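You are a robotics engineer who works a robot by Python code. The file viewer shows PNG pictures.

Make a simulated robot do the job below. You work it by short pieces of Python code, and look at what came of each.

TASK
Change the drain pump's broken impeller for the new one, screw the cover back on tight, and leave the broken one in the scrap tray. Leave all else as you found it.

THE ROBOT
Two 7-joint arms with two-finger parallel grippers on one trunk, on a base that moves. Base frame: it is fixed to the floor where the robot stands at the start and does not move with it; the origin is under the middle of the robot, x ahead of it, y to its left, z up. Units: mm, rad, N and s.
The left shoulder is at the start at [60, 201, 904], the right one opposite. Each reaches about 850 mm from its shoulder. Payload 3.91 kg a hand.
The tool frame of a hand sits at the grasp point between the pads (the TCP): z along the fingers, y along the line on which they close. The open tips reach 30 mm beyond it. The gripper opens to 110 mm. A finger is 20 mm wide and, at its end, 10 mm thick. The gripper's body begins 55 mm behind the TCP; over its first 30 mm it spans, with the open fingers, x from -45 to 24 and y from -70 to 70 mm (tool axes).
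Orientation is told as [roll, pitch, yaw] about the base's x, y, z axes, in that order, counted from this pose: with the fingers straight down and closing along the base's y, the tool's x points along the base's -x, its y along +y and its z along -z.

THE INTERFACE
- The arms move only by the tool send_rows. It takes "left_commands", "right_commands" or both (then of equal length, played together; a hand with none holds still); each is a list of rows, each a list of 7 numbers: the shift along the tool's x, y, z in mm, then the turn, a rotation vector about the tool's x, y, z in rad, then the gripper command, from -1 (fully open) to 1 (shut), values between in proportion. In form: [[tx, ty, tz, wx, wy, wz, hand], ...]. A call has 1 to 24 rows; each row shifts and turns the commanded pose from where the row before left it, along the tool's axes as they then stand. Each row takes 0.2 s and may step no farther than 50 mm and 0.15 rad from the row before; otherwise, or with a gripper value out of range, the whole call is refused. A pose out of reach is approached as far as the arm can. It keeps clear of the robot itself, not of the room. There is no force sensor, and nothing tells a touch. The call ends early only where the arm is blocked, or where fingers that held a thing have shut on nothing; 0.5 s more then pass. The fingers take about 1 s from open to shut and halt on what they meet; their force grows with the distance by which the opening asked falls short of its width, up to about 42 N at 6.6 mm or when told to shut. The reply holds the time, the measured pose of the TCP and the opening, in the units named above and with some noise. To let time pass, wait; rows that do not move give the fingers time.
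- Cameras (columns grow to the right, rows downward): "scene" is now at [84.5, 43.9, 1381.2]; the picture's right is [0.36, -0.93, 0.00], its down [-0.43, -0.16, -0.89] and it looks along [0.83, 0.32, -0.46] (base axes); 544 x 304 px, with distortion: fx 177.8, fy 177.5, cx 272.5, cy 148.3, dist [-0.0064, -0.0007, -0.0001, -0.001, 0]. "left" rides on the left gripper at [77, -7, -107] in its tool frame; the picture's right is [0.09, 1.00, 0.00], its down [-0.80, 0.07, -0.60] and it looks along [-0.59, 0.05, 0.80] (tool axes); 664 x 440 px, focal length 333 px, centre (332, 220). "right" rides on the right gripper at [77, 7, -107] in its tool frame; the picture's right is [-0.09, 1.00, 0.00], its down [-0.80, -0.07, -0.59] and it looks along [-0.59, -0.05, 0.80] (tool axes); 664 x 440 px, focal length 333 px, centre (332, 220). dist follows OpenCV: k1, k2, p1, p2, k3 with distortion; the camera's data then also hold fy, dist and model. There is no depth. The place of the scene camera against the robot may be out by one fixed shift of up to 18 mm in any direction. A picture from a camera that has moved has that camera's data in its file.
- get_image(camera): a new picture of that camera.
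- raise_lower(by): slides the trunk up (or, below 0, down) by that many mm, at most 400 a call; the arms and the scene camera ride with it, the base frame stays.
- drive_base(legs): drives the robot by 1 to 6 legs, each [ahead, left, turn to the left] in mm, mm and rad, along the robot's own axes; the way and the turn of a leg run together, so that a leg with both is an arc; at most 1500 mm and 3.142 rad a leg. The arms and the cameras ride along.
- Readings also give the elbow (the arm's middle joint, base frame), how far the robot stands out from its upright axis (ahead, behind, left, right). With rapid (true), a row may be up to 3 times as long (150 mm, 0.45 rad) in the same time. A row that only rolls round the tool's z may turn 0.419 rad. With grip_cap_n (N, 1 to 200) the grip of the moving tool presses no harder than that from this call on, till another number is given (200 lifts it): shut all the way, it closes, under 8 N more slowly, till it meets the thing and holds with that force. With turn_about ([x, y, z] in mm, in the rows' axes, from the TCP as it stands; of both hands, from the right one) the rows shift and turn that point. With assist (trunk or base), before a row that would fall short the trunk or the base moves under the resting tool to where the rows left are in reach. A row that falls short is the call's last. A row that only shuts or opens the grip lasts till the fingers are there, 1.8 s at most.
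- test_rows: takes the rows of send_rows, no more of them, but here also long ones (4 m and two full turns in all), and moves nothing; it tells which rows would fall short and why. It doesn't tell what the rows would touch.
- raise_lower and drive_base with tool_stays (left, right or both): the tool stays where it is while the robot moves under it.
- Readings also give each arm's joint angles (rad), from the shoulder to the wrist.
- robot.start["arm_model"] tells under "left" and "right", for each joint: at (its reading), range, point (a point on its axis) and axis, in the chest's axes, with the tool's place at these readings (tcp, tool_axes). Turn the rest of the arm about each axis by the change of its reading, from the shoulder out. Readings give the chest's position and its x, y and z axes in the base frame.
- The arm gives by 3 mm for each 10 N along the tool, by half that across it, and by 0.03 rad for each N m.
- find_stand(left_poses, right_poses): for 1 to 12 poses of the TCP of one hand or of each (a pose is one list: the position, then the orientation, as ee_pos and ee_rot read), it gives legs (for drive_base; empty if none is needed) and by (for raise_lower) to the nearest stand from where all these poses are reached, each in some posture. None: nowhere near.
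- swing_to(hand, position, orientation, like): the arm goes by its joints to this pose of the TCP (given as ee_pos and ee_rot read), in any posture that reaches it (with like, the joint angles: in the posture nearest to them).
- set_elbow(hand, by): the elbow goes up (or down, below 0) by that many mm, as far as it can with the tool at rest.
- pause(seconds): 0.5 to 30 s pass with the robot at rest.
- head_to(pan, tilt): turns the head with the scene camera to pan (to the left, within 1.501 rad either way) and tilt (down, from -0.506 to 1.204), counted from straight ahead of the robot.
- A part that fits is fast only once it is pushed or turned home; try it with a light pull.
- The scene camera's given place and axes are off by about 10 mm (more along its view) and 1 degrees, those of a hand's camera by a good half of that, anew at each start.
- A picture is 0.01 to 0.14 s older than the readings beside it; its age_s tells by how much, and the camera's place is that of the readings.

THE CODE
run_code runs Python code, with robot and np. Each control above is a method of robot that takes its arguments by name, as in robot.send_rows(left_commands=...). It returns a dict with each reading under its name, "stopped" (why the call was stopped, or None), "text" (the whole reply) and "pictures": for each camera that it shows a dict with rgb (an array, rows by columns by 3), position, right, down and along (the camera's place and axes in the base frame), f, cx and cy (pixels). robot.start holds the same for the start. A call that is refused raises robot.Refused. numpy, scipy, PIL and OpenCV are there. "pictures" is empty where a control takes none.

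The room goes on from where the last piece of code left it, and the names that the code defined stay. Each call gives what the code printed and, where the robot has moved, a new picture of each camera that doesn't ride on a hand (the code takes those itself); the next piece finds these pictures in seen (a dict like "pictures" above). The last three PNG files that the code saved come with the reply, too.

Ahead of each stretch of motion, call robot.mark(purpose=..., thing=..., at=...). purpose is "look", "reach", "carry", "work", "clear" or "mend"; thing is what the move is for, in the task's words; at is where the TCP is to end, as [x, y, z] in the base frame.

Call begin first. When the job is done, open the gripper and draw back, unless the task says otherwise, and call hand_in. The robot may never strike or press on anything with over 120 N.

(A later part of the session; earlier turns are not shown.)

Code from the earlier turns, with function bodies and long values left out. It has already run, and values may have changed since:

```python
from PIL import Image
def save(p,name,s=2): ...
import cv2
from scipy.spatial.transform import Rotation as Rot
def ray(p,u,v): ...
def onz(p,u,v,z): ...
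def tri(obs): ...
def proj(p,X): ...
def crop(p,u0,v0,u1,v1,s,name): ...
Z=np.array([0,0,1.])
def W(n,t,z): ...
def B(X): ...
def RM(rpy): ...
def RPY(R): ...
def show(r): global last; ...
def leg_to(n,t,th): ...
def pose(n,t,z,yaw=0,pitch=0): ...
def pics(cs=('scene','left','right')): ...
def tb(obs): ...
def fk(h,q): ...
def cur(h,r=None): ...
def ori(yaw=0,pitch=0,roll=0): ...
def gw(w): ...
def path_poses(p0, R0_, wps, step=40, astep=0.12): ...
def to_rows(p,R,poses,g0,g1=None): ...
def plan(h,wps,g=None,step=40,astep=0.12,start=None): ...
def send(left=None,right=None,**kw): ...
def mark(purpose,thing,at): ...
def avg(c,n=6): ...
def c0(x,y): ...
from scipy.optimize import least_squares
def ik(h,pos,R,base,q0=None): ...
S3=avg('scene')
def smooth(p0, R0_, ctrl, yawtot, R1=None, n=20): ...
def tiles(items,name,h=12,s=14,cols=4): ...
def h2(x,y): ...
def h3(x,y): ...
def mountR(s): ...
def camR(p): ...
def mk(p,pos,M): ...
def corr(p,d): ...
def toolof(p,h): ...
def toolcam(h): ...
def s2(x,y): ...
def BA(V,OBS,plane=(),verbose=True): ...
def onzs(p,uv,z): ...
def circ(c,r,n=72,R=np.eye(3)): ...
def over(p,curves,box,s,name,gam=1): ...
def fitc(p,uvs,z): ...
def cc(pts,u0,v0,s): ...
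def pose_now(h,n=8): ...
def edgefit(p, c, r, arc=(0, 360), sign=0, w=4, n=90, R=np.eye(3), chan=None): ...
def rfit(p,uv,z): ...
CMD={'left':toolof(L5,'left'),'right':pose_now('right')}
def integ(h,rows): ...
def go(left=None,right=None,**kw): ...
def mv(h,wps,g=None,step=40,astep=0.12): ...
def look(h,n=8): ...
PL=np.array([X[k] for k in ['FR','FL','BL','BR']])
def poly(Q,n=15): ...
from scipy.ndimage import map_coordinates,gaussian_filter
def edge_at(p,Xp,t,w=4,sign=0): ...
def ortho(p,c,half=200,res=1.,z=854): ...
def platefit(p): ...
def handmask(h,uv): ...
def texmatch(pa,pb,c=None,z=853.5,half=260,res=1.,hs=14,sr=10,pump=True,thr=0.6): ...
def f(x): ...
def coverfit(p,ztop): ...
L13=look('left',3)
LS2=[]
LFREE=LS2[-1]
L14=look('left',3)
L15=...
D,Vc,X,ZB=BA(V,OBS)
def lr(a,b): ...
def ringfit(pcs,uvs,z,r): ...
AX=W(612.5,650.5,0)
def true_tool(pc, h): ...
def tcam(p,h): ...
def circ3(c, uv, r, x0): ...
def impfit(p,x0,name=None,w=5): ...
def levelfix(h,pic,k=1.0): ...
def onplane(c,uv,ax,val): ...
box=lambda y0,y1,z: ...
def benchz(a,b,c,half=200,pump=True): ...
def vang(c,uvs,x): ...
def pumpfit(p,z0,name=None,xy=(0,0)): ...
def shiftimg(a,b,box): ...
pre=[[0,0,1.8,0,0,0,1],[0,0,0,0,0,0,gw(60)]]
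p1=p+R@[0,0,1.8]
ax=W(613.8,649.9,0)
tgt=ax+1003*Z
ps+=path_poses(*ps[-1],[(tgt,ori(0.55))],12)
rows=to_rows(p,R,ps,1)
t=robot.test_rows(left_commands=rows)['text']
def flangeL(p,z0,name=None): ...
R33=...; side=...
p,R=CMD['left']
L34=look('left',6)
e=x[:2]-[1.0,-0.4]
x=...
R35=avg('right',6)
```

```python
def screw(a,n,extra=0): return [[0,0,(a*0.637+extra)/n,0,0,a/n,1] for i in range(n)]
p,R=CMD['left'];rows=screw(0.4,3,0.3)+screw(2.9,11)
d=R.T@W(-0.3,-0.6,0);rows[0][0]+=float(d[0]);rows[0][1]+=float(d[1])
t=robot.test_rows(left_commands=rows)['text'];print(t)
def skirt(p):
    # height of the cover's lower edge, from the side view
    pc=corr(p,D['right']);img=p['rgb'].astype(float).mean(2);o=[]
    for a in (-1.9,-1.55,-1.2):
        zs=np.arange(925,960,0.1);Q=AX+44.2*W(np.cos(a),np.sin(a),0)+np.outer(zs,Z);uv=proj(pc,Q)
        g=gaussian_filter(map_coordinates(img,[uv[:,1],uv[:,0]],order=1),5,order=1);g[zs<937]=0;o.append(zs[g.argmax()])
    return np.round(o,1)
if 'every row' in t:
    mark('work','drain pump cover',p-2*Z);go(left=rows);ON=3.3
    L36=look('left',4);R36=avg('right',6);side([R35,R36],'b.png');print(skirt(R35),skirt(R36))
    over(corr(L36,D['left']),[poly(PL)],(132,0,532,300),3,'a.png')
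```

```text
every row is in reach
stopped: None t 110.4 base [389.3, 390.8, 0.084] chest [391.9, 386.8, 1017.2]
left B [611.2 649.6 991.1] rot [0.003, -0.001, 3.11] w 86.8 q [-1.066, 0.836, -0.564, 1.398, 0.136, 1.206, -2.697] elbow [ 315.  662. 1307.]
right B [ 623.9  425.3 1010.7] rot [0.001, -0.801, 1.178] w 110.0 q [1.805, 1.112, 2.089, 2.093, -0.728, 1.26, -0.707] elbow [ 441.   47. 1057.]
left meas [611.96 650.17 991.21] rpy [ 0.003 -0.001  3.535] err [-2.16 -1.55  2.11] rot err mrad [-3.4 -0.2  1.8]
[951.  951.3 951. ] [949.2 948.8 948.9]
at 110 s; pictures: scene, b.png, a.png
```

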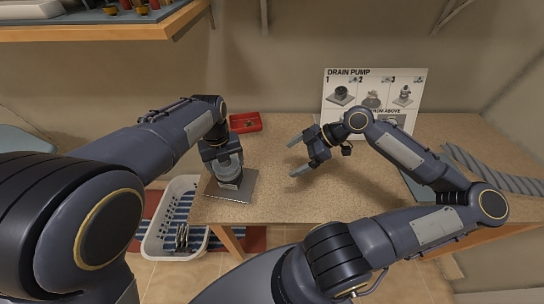

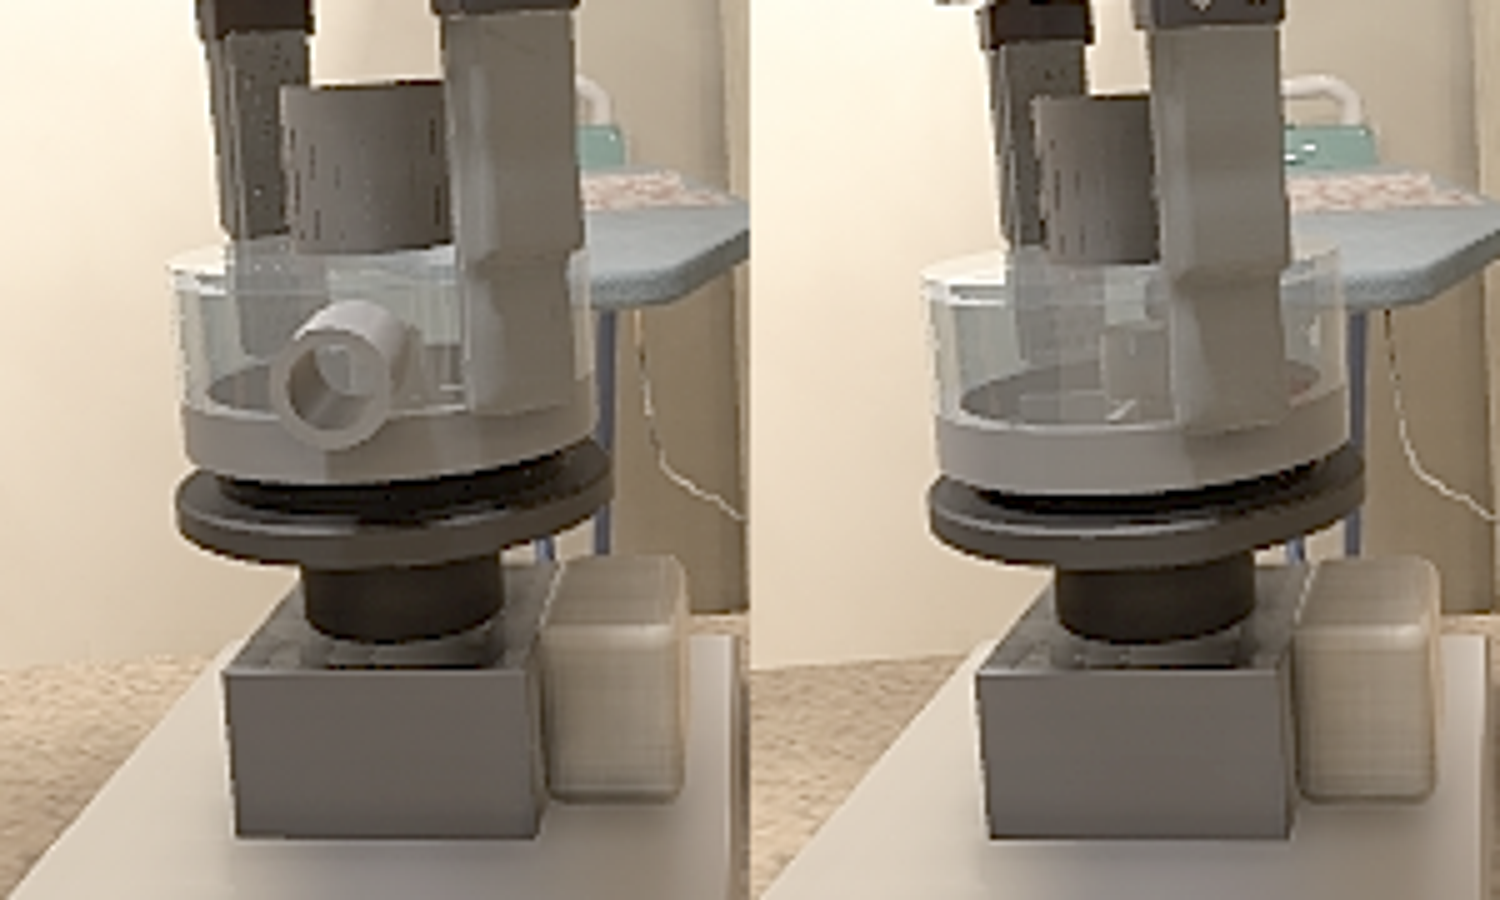

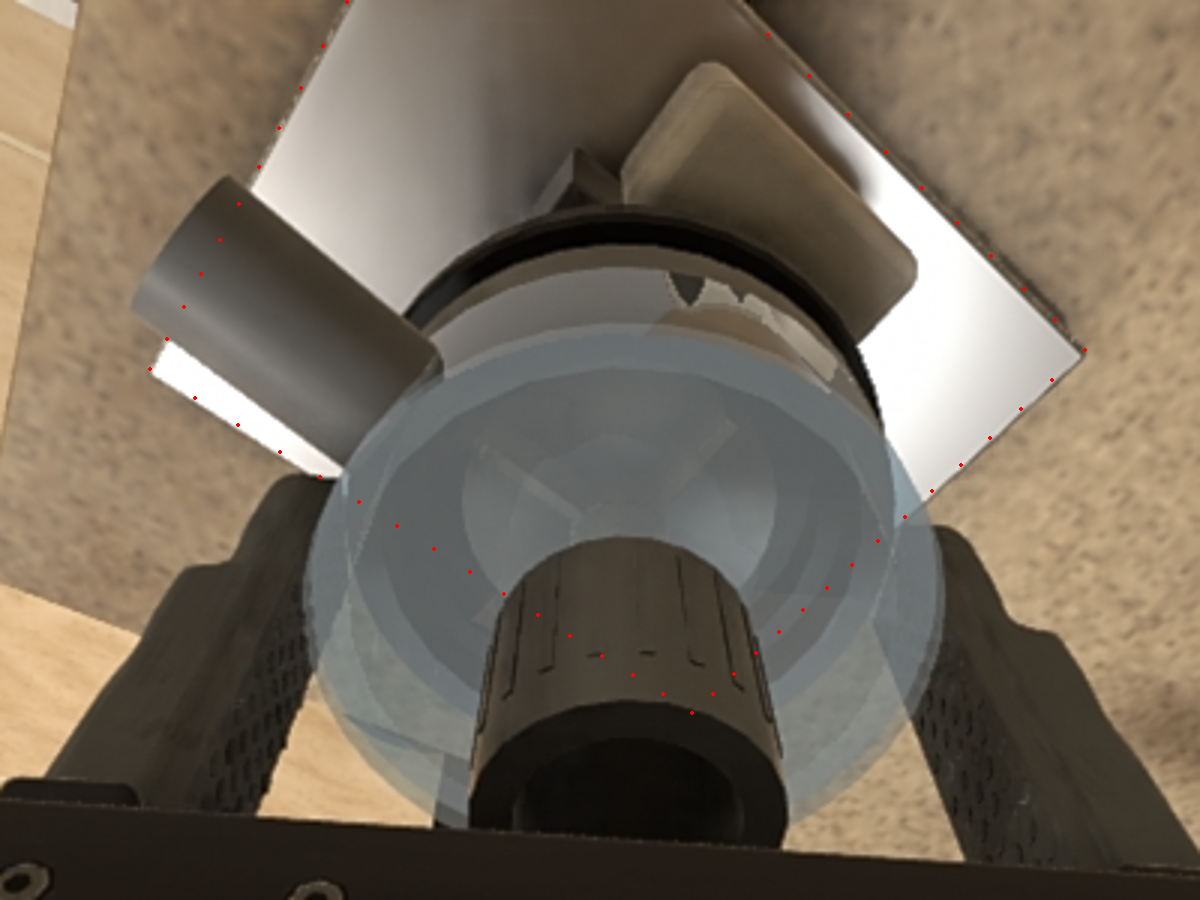

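```python
def regrip(beta,ztop,relief):
    p,R=CMD['left'];mark('reach','drain pump cover',p+relief*Z)
    n=int(np.ceil(beta/0.38))
    rows=[[0,0,-relief,0,0,0,1],[0,0,0,0,0,0,-1],[0,0,-15,0,0,0,-1],[0,0,-15,0,0,0,-1]]+[[0,0,0,0,0,-beta/n,-1]]*n
    t=robot.test_rows(left_commands=rows)['text'];print(t);assert 'every row' in t
    r=go(left=rows);assert not r['stopped']
    o=coverfit(look('left',3),ztop);assert np.linalg.norm(o[:2])<4
    r=go(left=[[0.35*o[0],0.35*o[1],15,0,0,0,-1]]*2+[[0,0,0,0,0,0,1]]);assert not r['stopped'] and 85<r['left_gripper_width']<89
    look('left',2)
regrip(4.85,986,2.5)
rows=screw(0.2,2,2.0)+screw(4.65,15)
t=robot.test_rows(left_commands=rows)['text'];print(t)
if 'every row' in t:
    mark('work','drain pump cover',CMD['left'][0]-3.1*Z);go(left=rows);ON+=4.85
    L37=look('left',4);R37=avg('right',6);side([R36,R37],'b.png');print(skirt(R37))
    over(corr(L37,D['left']),[poly(PL)],(132,0,532,300),3,'a.png')
```

```text
every row is in reach
stopped: None t 114.7 base [389.3, 390.8, 0.084] chest [391.9, 386.4, 1019.9]
left B [ 611.4  651.  1020.4] rot [0.001, 0.004, 1.677] w 109.8 q [-1.393, 1.335, -1.58, 1.344, 1.0, 1.642, 1.611] elbow [ 336.  505. 1205.]
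right B [ 624.4  425.3 1010.4] rot [0.003, -0.801, 1.178] w 110.0 q [1.805, 1.112, 2.087, 2.094, -0.73, 1.258, -0.707] elbow [ 444.   46. 1059.]
left meas [ 613.42  650.55 1020.14] rpy [0.002 0.004 2.102] err [-0.71 -1.17 -1.46] rot err mrad [-4.  -0.2  2.1]
cover [612.66  650.347 986.   ] 44.08 0.59 59 tool [-0.332  0.692 34.136]
stopped: None t 116.7 base [389.3, 390.7, 0.084] chest [391.8, 386.2, 1019.9]
left B [612.7 649.8 990.9] rot [0.005, 0.005, 1.677] w 87.1 q [-1.396, 1.367, -1.538, 1.4, 1.021, 1.578, 1.595] elbow [ 337.  501. 1195.]
right B [ 626.1  426.1 1011.1] rot [0.002, -0.801, 1.177] w 110.0 q [1.805, 1.112, 2.087, 2.094, -0.73, 1.258, -0.705] elbow [ 444.   46. 1059.]
left meas [613.14 649.66 989.97] rpy [0.006 0.005 2.103] err [-0.45 -2.02 -1.63] rot err mrad [-7.3  2.8  3.1]
every row is in reach
stopped: None t 120.5 base [389.3, 390.8, 0.084] chest [391.7, 386.9, 1019.4]
left B [613.4 649.3 986.8] rot [0.006, 0.004, 3.108] w 87.1 q [-1.068, 0.841, -0.571, 1.407, 0.145, 1.194, -2.704] elbow [ 319.  668. 1307.]
right B [ 625.9  426.3 1011.3] rot [0.002, -0.801, 1.177] w 110.0 q [1.805, 1.112, 2.087, 2.093, -0.728, 1.26, -0.707] elbow [ 441.   48. 1057.]
left meas [613.22 650.5  986.53] rpy [0.005 0.003 3.534] err [-0.37 -1.18  0.02] rot err mrad [-3.5 -4.2  1. ]
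[946.2 945.8 945.9]
at 121 s; pictures: scene, b.png, a.png
```

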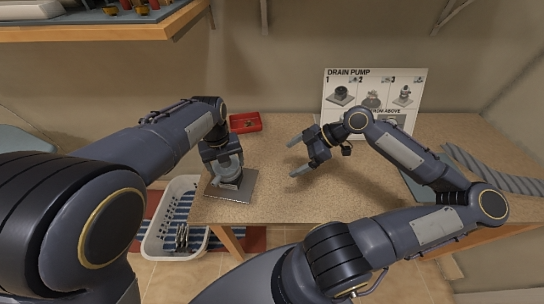

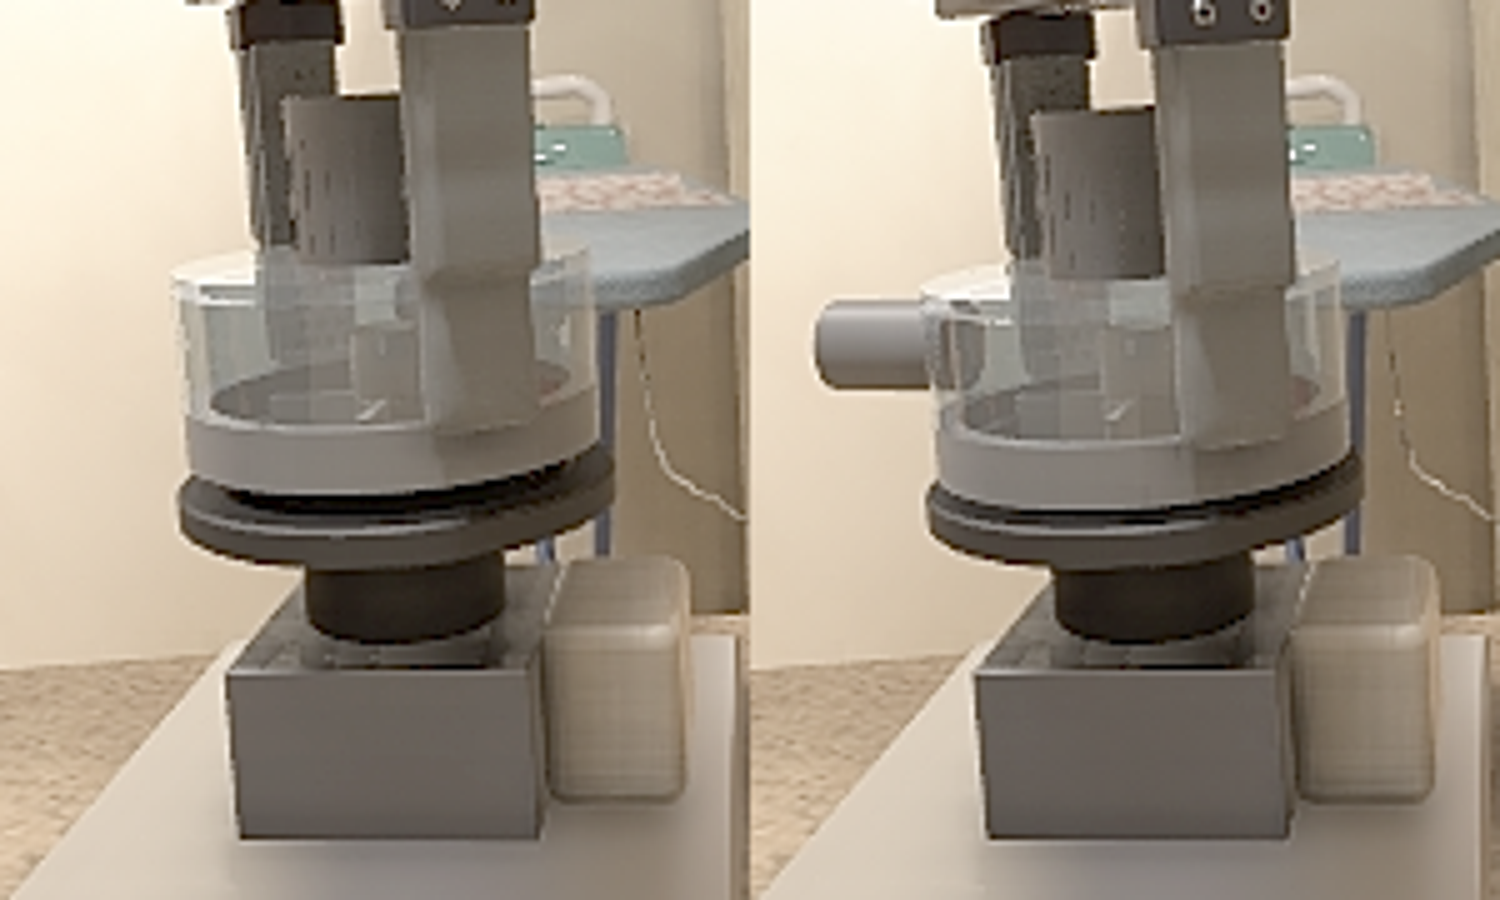

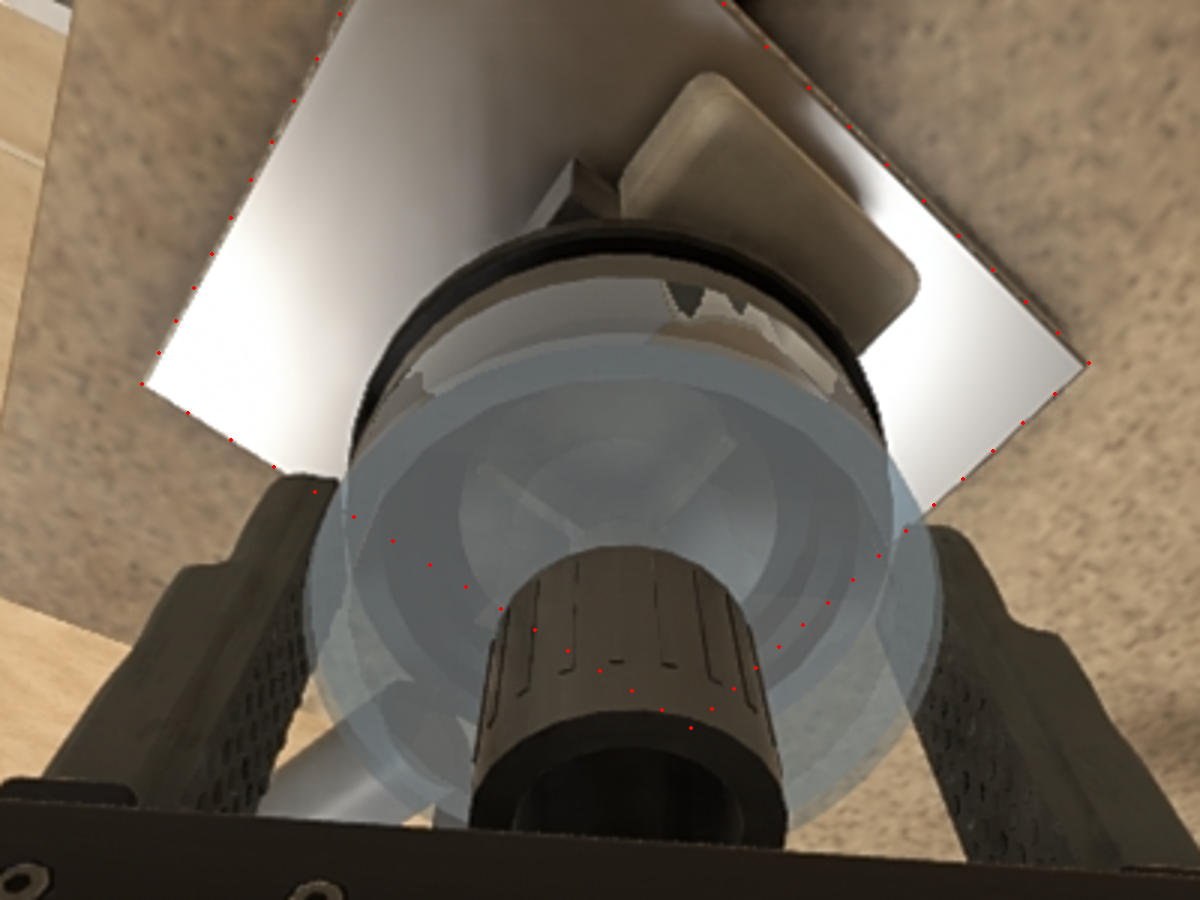

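```python
regrip(5.0,983,1.8)
rows=screw(0.2,2,2.5)+screw(3.7,13)+screw(0.3,3)
t=robot.test_rows(left_commands=rows)['text'];print(t)
if 'every row' in t:
    mark('work','drain pump cover',CMD['left'][0]-2.7*Z);go(left=rows);ON+=4.2
    L38=look('left',4);R38=avg('right',6);side([R37,R38],'b.png');print(ON,skirt(R38))
    over(corr(L38,D['left']),[poly(PL)],(132,0,532,300),3,'a.png')
```

```text
every row is in reach
stopped: None t 125.0 base [389.3, 390.8, 0.084] chest [391.5, 387.4, 1017.4]
left B [ 612.3  650.4 1016.4] rot [0.003, 0.001, 1.833] w 110.1 q [-1.393, 1.36, -1.602, 1.349, 1.025, 1.656, 1.758] elbow [ 338.  502. 1197.]
right B [ 626.   426.1 1011.3] rot [0.002, -0.799, 1.177] w 110.0 q [1.805, 1.11, 2.089, 2.093, -0.726, 1.26, -0.705] elbow [ 444.   46. 1058.]
left meas [ 614.36  650.09 1016.19] rpy [0.003 0.002 2.26 ] err [ 0.77 -1.59 -2.11] rot err mrad [-2.9  1.1  9.5]
cover [613.98 650.99 983.  ] 44.07 0.58 61 tool [-0.992 -0.371 33.192]
stopped: None t 127.0 base [389.3, 390.7, 0.084] chest [391.5, 387.1, 1017.4]
left B [611.  652.5 988.1] rot [0.005, 0.001, 1.831] w 87.4 q [-1.398, 1.388, -1.564, 1.407, 1.044, 1.592, 1.73] elbow [ 337.  498. 1191.]
right B [ 626.1  426.1 1011.1] rot [0.002, -0.801, 1.178] w 110.0 q [1.805, 1.11, 2.089, 2.094, -0.726, 1.26, -0.705] elbow [ 444.   46. 1058.]
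left meas [611.86 650.9  988.37] rpy [0.005 0.004 2.254] err [-1.49 -1.48  0.06] rot err mrad [-6.1  1.9  4.2]
every row is in reach
stopped: None t 131.0 base [389.3, 390.8, 0.084] chest [390.1, 387.7, 1019.3]
left B [611.5 647.8 985. ] rot [0.003, -0.005, -2.363] w 87.4 q [-1.182, 0.913, -0.784, 1.41, 0.326, 1.218, -2.021] elbow [ 315.  628. 1297.]
right B [ 624.7  424.8 1010. ] rot [0.0, -0.801, 1.178] w 110.0 q [1.805, 1.112, 2.089, 2.094, -0.728, 1.26, -0.705] elbow [ 444.   46. 1058.]
left meas [611.44 648.62 984.99] rpy [ 0.003 -0.005 -1.939] err [-1.91 -3.76  1.85] rot err mrad [-5.6 -1.4 10.7]
12.349999999999998 [941.  952.  943.4]
at 131 s; pictures: scene, b.png, a.png
```

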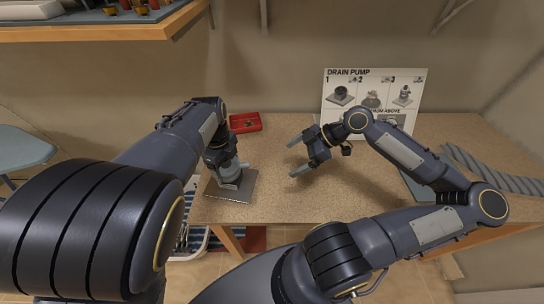

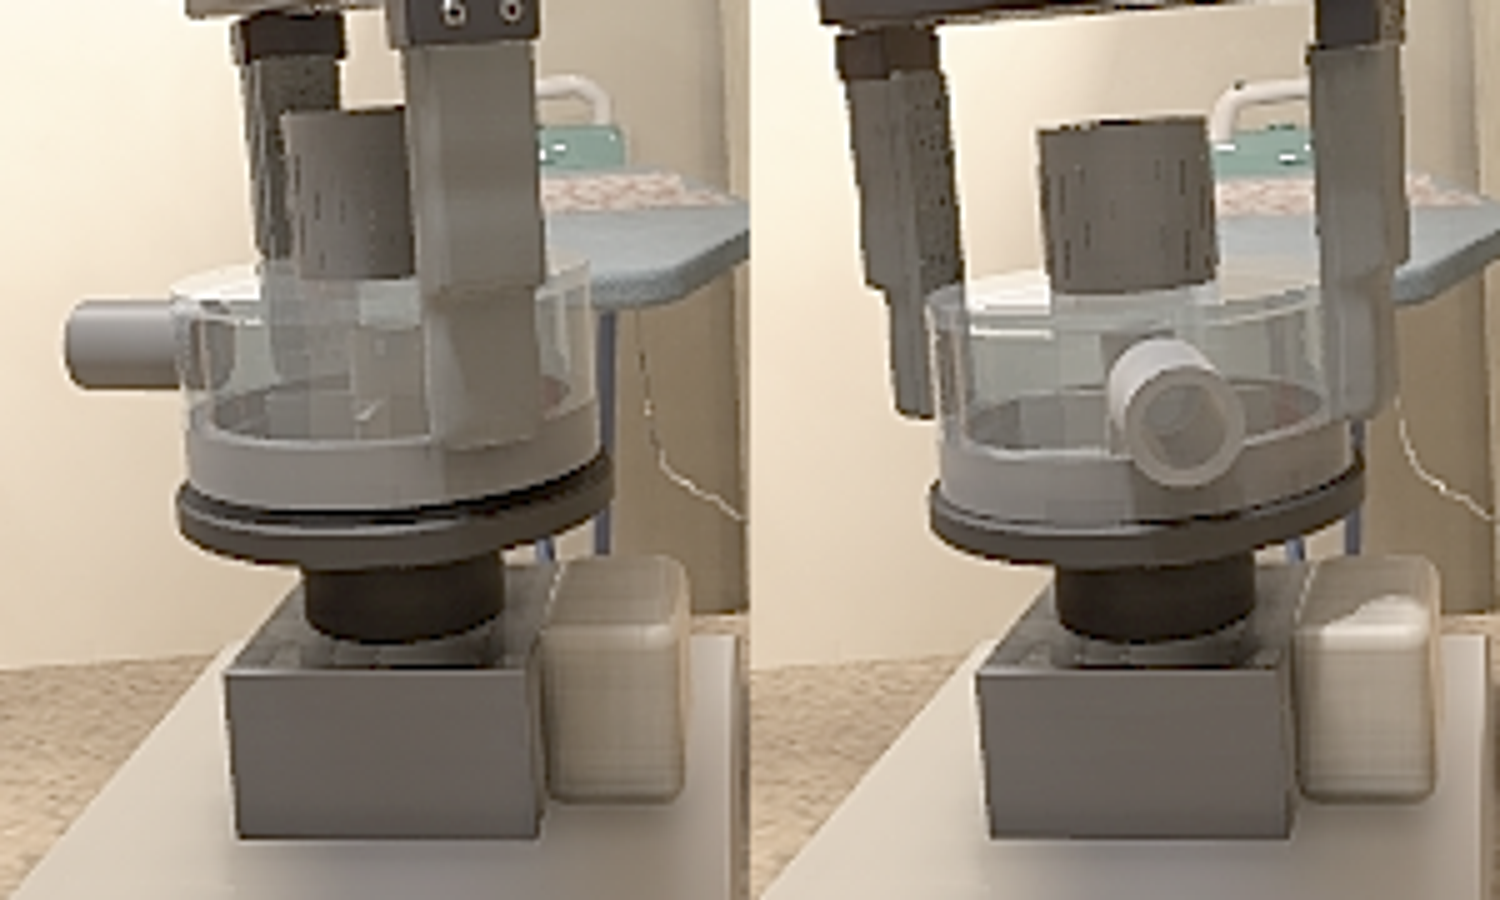

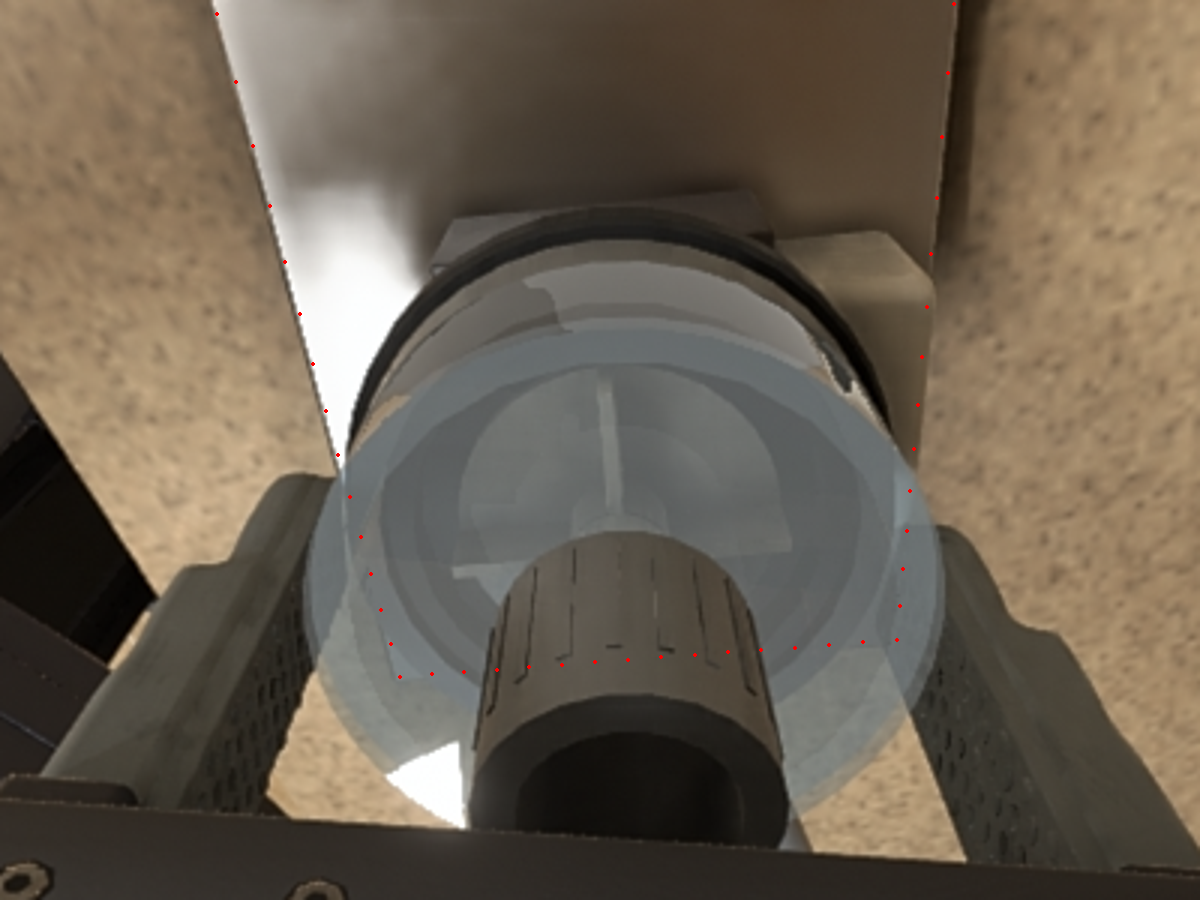

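```python
def subshift(a,b,box,sr=8):
    u0,v0,u1,v1=box
    g=lambda p:cv2.GaussianBlur(p['rgb'].astype(np.float32).mean(2),(0,0),0.7)
    s=cv2.matchTemplate(g(b)[v0-sr:v1+sr,u0-sr:u1+sr],g(a)[v0:v1,u0:u1],cv2.TM_CCOEFF_NORMED);y,x=np.unravel_index(s.argmax(),s.shape);return int(x-sr),int(y-sr),round(float(s.max()),2)
mark('work','drain pump cover',CMD['left'][0])
for k,a in enumerate([0.2,0.1,0.08,0.08,0.08]):
    rows=screw(a,3 if k==0 else 2,1.0 if k==0 else 0)
    if k==0:
        d=CMD['left'][1].T@W(-0.3,-1.5,0);rows[0][0]+=float(d[0]);rows[0][1]+=float(d[1])
    r=go(left=rows);ON+=a
    L39=look('left',3);R39=avg('right',3)
    lag=Rot.from_matrix(toolof(L39,'left')[1]@CMD['left'][1].T).as_rotvec()[2]
    sh=[subshift(R38,R39,(272,60,296,90)),subshift(R38,R39,(425,65,450,95))]
    print('ON',round(ON,2),'lag',round(lag,4),'plate',sh)
    if lag>0.03 or r['stopped'] or max(abs(s[0]) for s in sh)>=2:break
side([R38,R39],'b.png');over(corr(L39,D['left']),[poly(PL)],(132,0,532,300),3,'a.png')
```

```text
stopped: None t 131.8 base [389.3, 390.8, 0.084] chest [390.2, 388.2, 1019.4]
left B [611.3 647.9 984.8] rot [0.004, -0.003, -2.555] w 87.4 q [-1.154, 0.892, -0.726, 1.408, 0.279, 1.21, -2.176] elbow [ 314.  638. 1302.]
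right B [ 624.7  425.2 1010. ] rot [-0.001, -0.799, 1.177] w 110.0 q [1.805, 1.112, 2.087, 2.094, -0.728, 1.26, -0.707] elbow [ 444.   46. 1058.]
left meas [612.35 649.57 985.32] rpy [ 0.004 -0.004 -2.131] err [-0.71 -1.31  3.31] rot err mrad [-5.4 -1.5 19.1]
ON 12.55 lag 0.0191 plate [(0, -1, 0.95), (0, 0, 0.99)]
stopped: None t 132.5 base [389.3, 390.8, 0.084] chest [390.2, 388.0, 1019.3]
left B [611.1 647.6 984.6] rot [0.002, -0.003, -2.62] w 87.9 q [-1.141, 0.887, -0.703, 1.408, 0.26, 1.21, -2.229] elbow [ 322.  641. 1300.]
right B [ 624.9  425.  1010. ] rot [0.002, -0.801, 1.178] w 110.0 q [1.805, 1.112, 2.087, 2.093, -0.728, 1.26, -0.707] elbow [ 442.   47. 1060.]
left meas [612.5  649.5  985.07] rpy [ 0.003 -0.006 -2.193] err [-0.55 -1.38  3.13] rot err mrad [-6.6  1.  56.5]
ON 12.65 lag 0.0565 plate [(0, 0, 0.95), (0, 0, 0.99)]
at 132 s; pictures: scene, b.png, a.png
```

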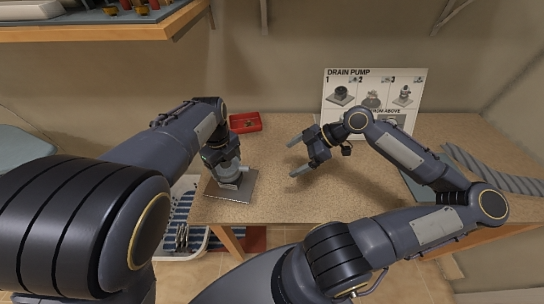

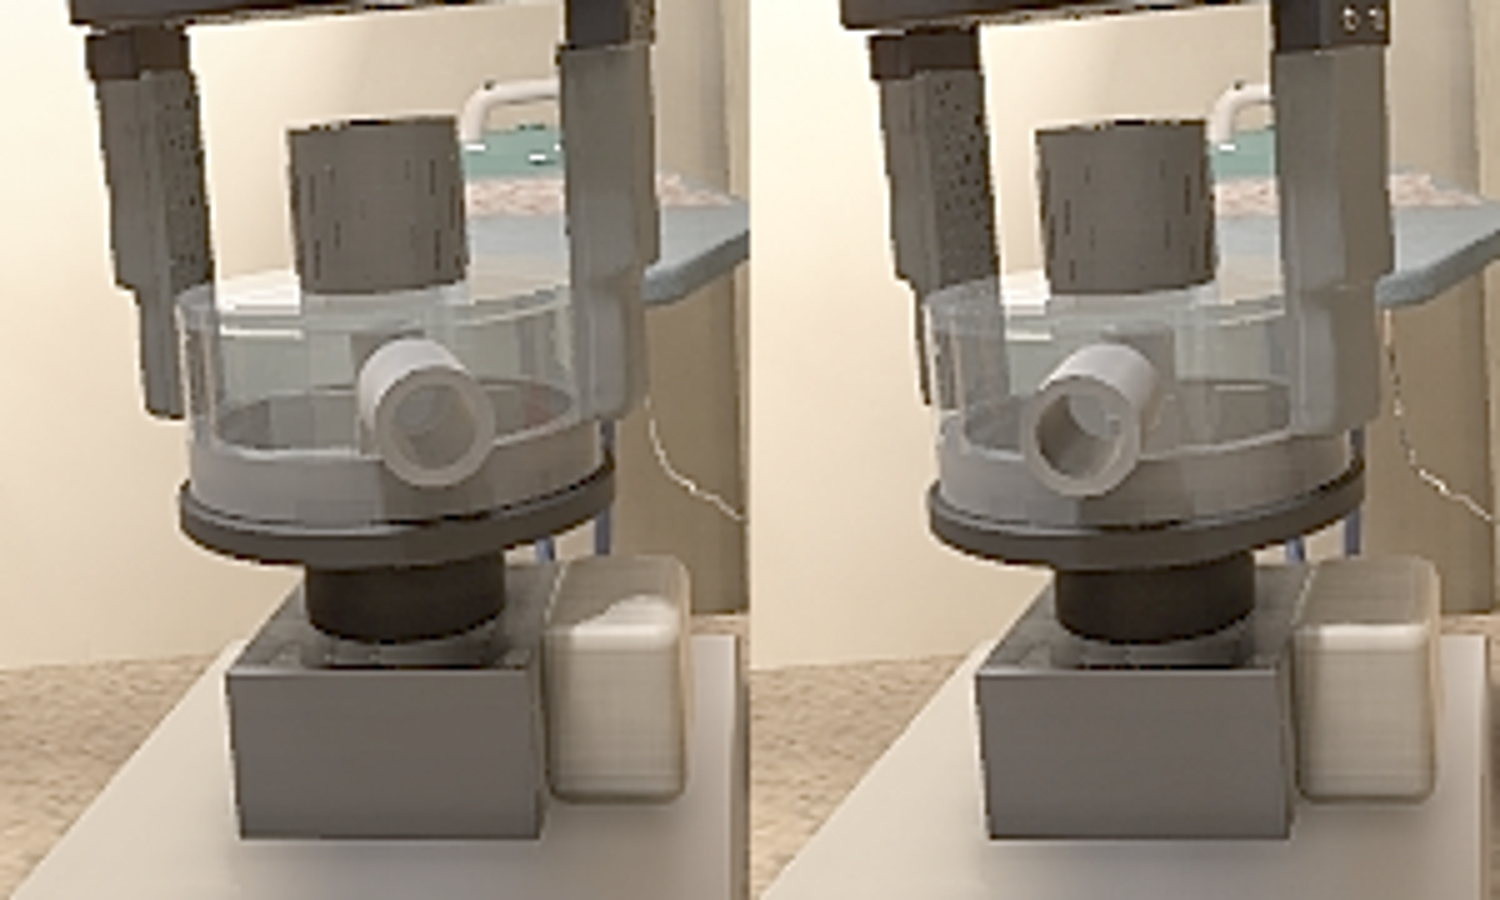

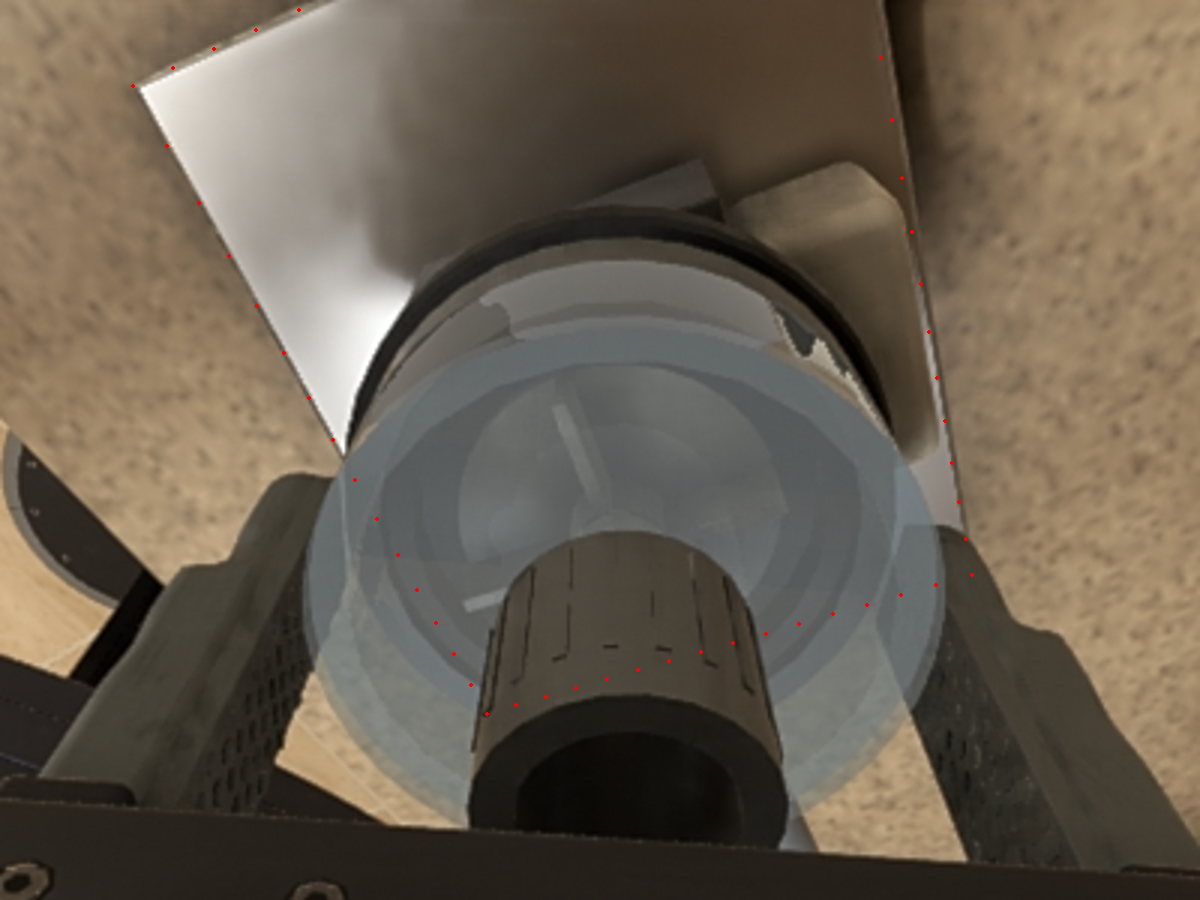

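```python
mark('work','drain pump cover',CMD['left'][0]+3*Z)
go(left=[[0,0,0,0,0,0.015,1]]*2)
L40=look('left',3);R40=avg('right',4)
lag=Rot.from_matrix(toolof(L40,'left')[1]@CMD['left'][1].T).as_rotvec()[2]
print('lag',lag,'outlet shift',subshift(R39,R40,(352,180,377,206)),'plate',subshift(R38,R40,(272,60,296,90)))
go(left=[[0,0,-2,0,0,-float(lag-0.012)/2,1]]*2+[[0,0,-2.5,0,0,0,1]])
L41=look('left',3);R41=avg('right',4);print('outlet shift',subshift(R39,R41,(352,180,377,206)))
side([R40,R41],'b.png')
```

```text
stopped: None t 133.0 base [389.3, 390.8, 0.084] chest [390.3, 388.1, 1019.3]
left B [610.6 648.9 984.4] rot [0.005, 0.0, -2.655] w 87.9 q [-1.14, 0.881, -0.696, 1.414, 0.251, 1.197, -2.257] elbow [ 317.  640. 1302.]
right B [ 624.9  425.2 1010. ] rot [0.002, -0.8, 1.178] w 110.0 q [1.805, 1.112, 2.087, 2.094, -0.728, 1.26, -0.707] elbow [ 445.   48. 1055.]
left meas [611.88 648.67 985.14] rpy [ 0.008  0.002 -2.229] err [-1.18 -2.21  3.2 ] rot err mrad [-3.9 -7.3 51.1]
lag 0.051091702180891325 outlet shift (0, 0, 0.99) plate (0, -1, 0.94)
stopped: None t 133.8 base [389.3, 390.8, 0.084] chest [392.0, 387.0, 1019.3]
left B [610.7 648.8 984.4] rot [0.007, -0.003, -2.656] w 87.2 q [-1.138, 0.876, -0.693, 1.417, 0.248, 1.196, -2.258] elbow [ 317.  646. 1304.]
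right B [ 624.3  424.7 1010.7] rot [0.002, -0.802, 1.177] w 110.0 q [1.805, 1.112, 2.089, 2.093, -0.726, 1.26, -0.707] elbow [ 445.   48. 1055.]
left meas [612.02 648.7  985.04] rpy [ 0.01   0.    -2.232] err [-1.03 -2.18 -3.4 ] rot err mrad [-5.7 -7.9  9.1]
outlet shift (1, 0, 0.97)
at 134 s; pictures: scene, b.png
```

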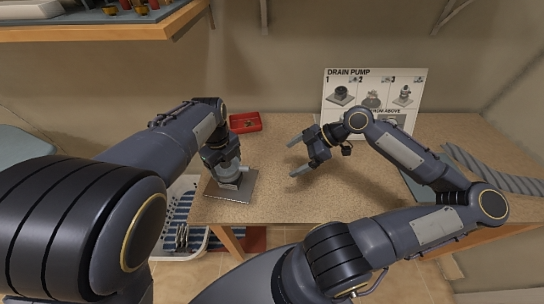

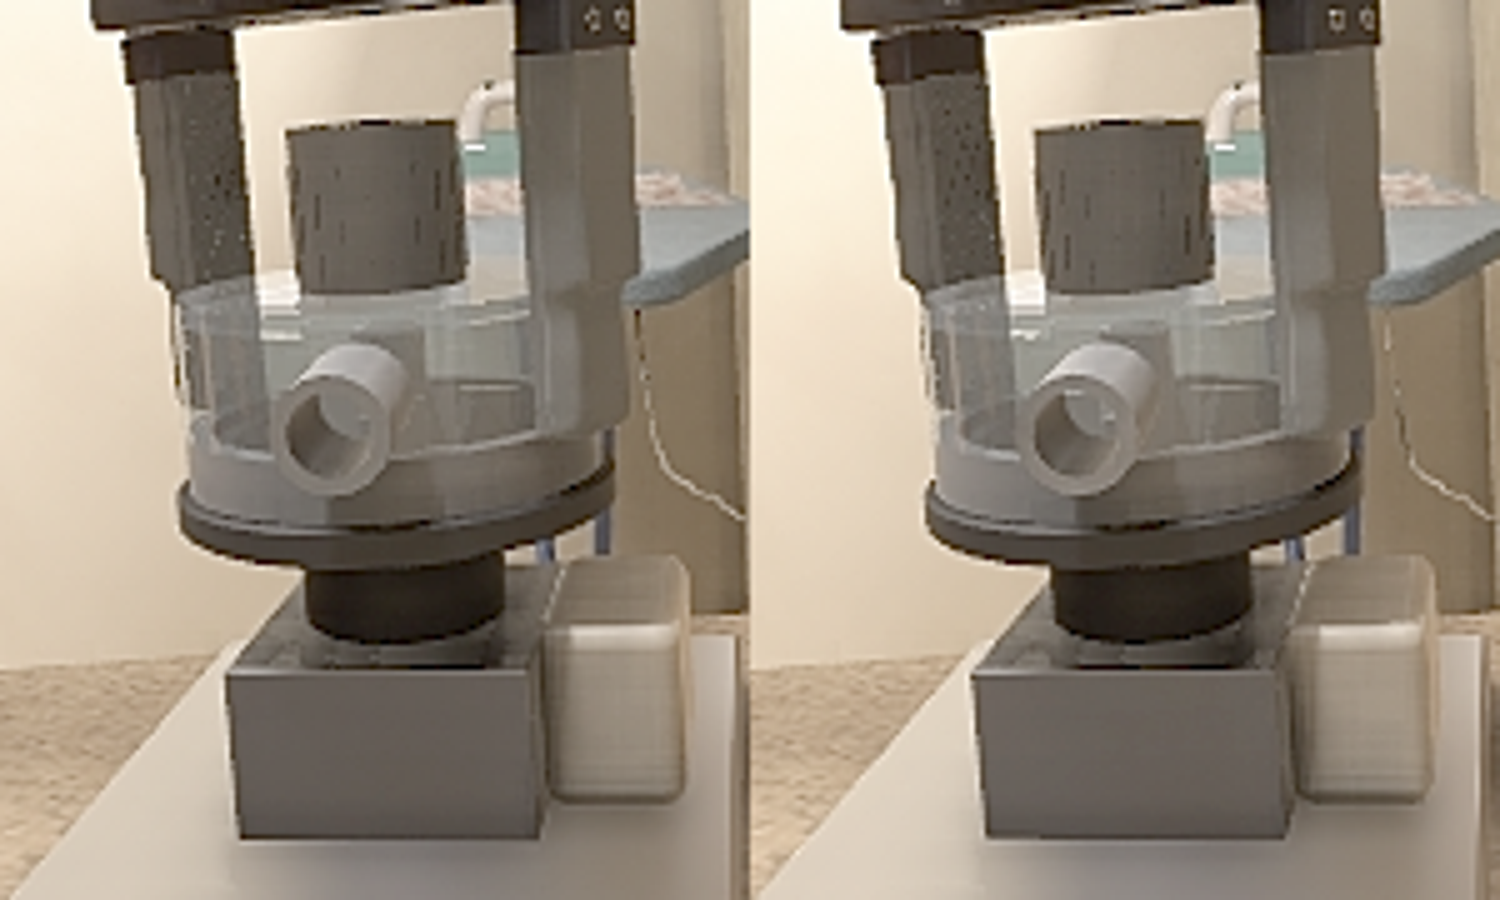

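```python
p,R=CMD['left'];tgt=W(490,810,1080)
pre=[[0,0,2.3,0,0,0,1],[0,0,0,0,0,0,-1]];p1=p+R@[0,0,2.3]
ps=path_poses(p1,R,[(p1+58*Z,R)],30)+smooth(p1+58*Z,R,[W(605,652,1066),W(540,680,1068),tgt],0.9,None,8)
rows=pre+to_rows(p1,R,ps,-1);print([B(a).round(0).tolist() for a,b in ps])
t=robot.test_rows(left_commands=rows)['text'];print(t,np.round([np.linalg.norm(w[:3]) for w in rows]))
if 'every row' in t:
    mark('clear','drain pump cover',tgt);go(left=rows)
    SF=avg('scene');RF=avg('right');save(SF,'scene.png',3);side([R41,RF],'b.png')
    Image.fromarray(np.concatenate([p['rgb'][100:215,190:280] for p in [S3,SF]],1)).resize((1440,920),Image.BICUBIC).save('a.png')
```

```text
[[613.0, 651.0, 1015.0], [613.0, 651.0, 1044.0], [608.0, 653.0, 1051.0], [597.0, 658.0, 1057.0], [584.0, 667.0, 1062.0], [567.0, 682.0, 1066.0], [549.0, 703.0, 1069.0], [529.0, 730.0, 1072.0], [509.0, 766.0, 1076.0], [490.0, 810.0, 1080.0]]
every row is in reach [ 2.  0. 29. 29.  9. 13. 17. 22. 28. 34. 41. 48.]
stopped: None t 137.1 base [389.3, 390.8, 0.084] chest [391.3, 386.9, 1019.5]
left B [ 487.   808.4 1078.9] rot [0.002, -0.003, -1.767] w 110.0 q [-1.344, 0.478, -1.196, 1.67, 0.105, 1.347, -1.7] elbow [ 198.  705. 1351.]
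right B [ 624.1  424.9 1010.6] rot [-0.001, -0.8, 1.178] w 110.0 q [1.805, 1.114, 2.089, 2.091, -0.726, 1.262, -0.709] elbow [ 446.   48. 1057.]
at 137 s; pictures: scene, scene.png, b.png, a.png
```

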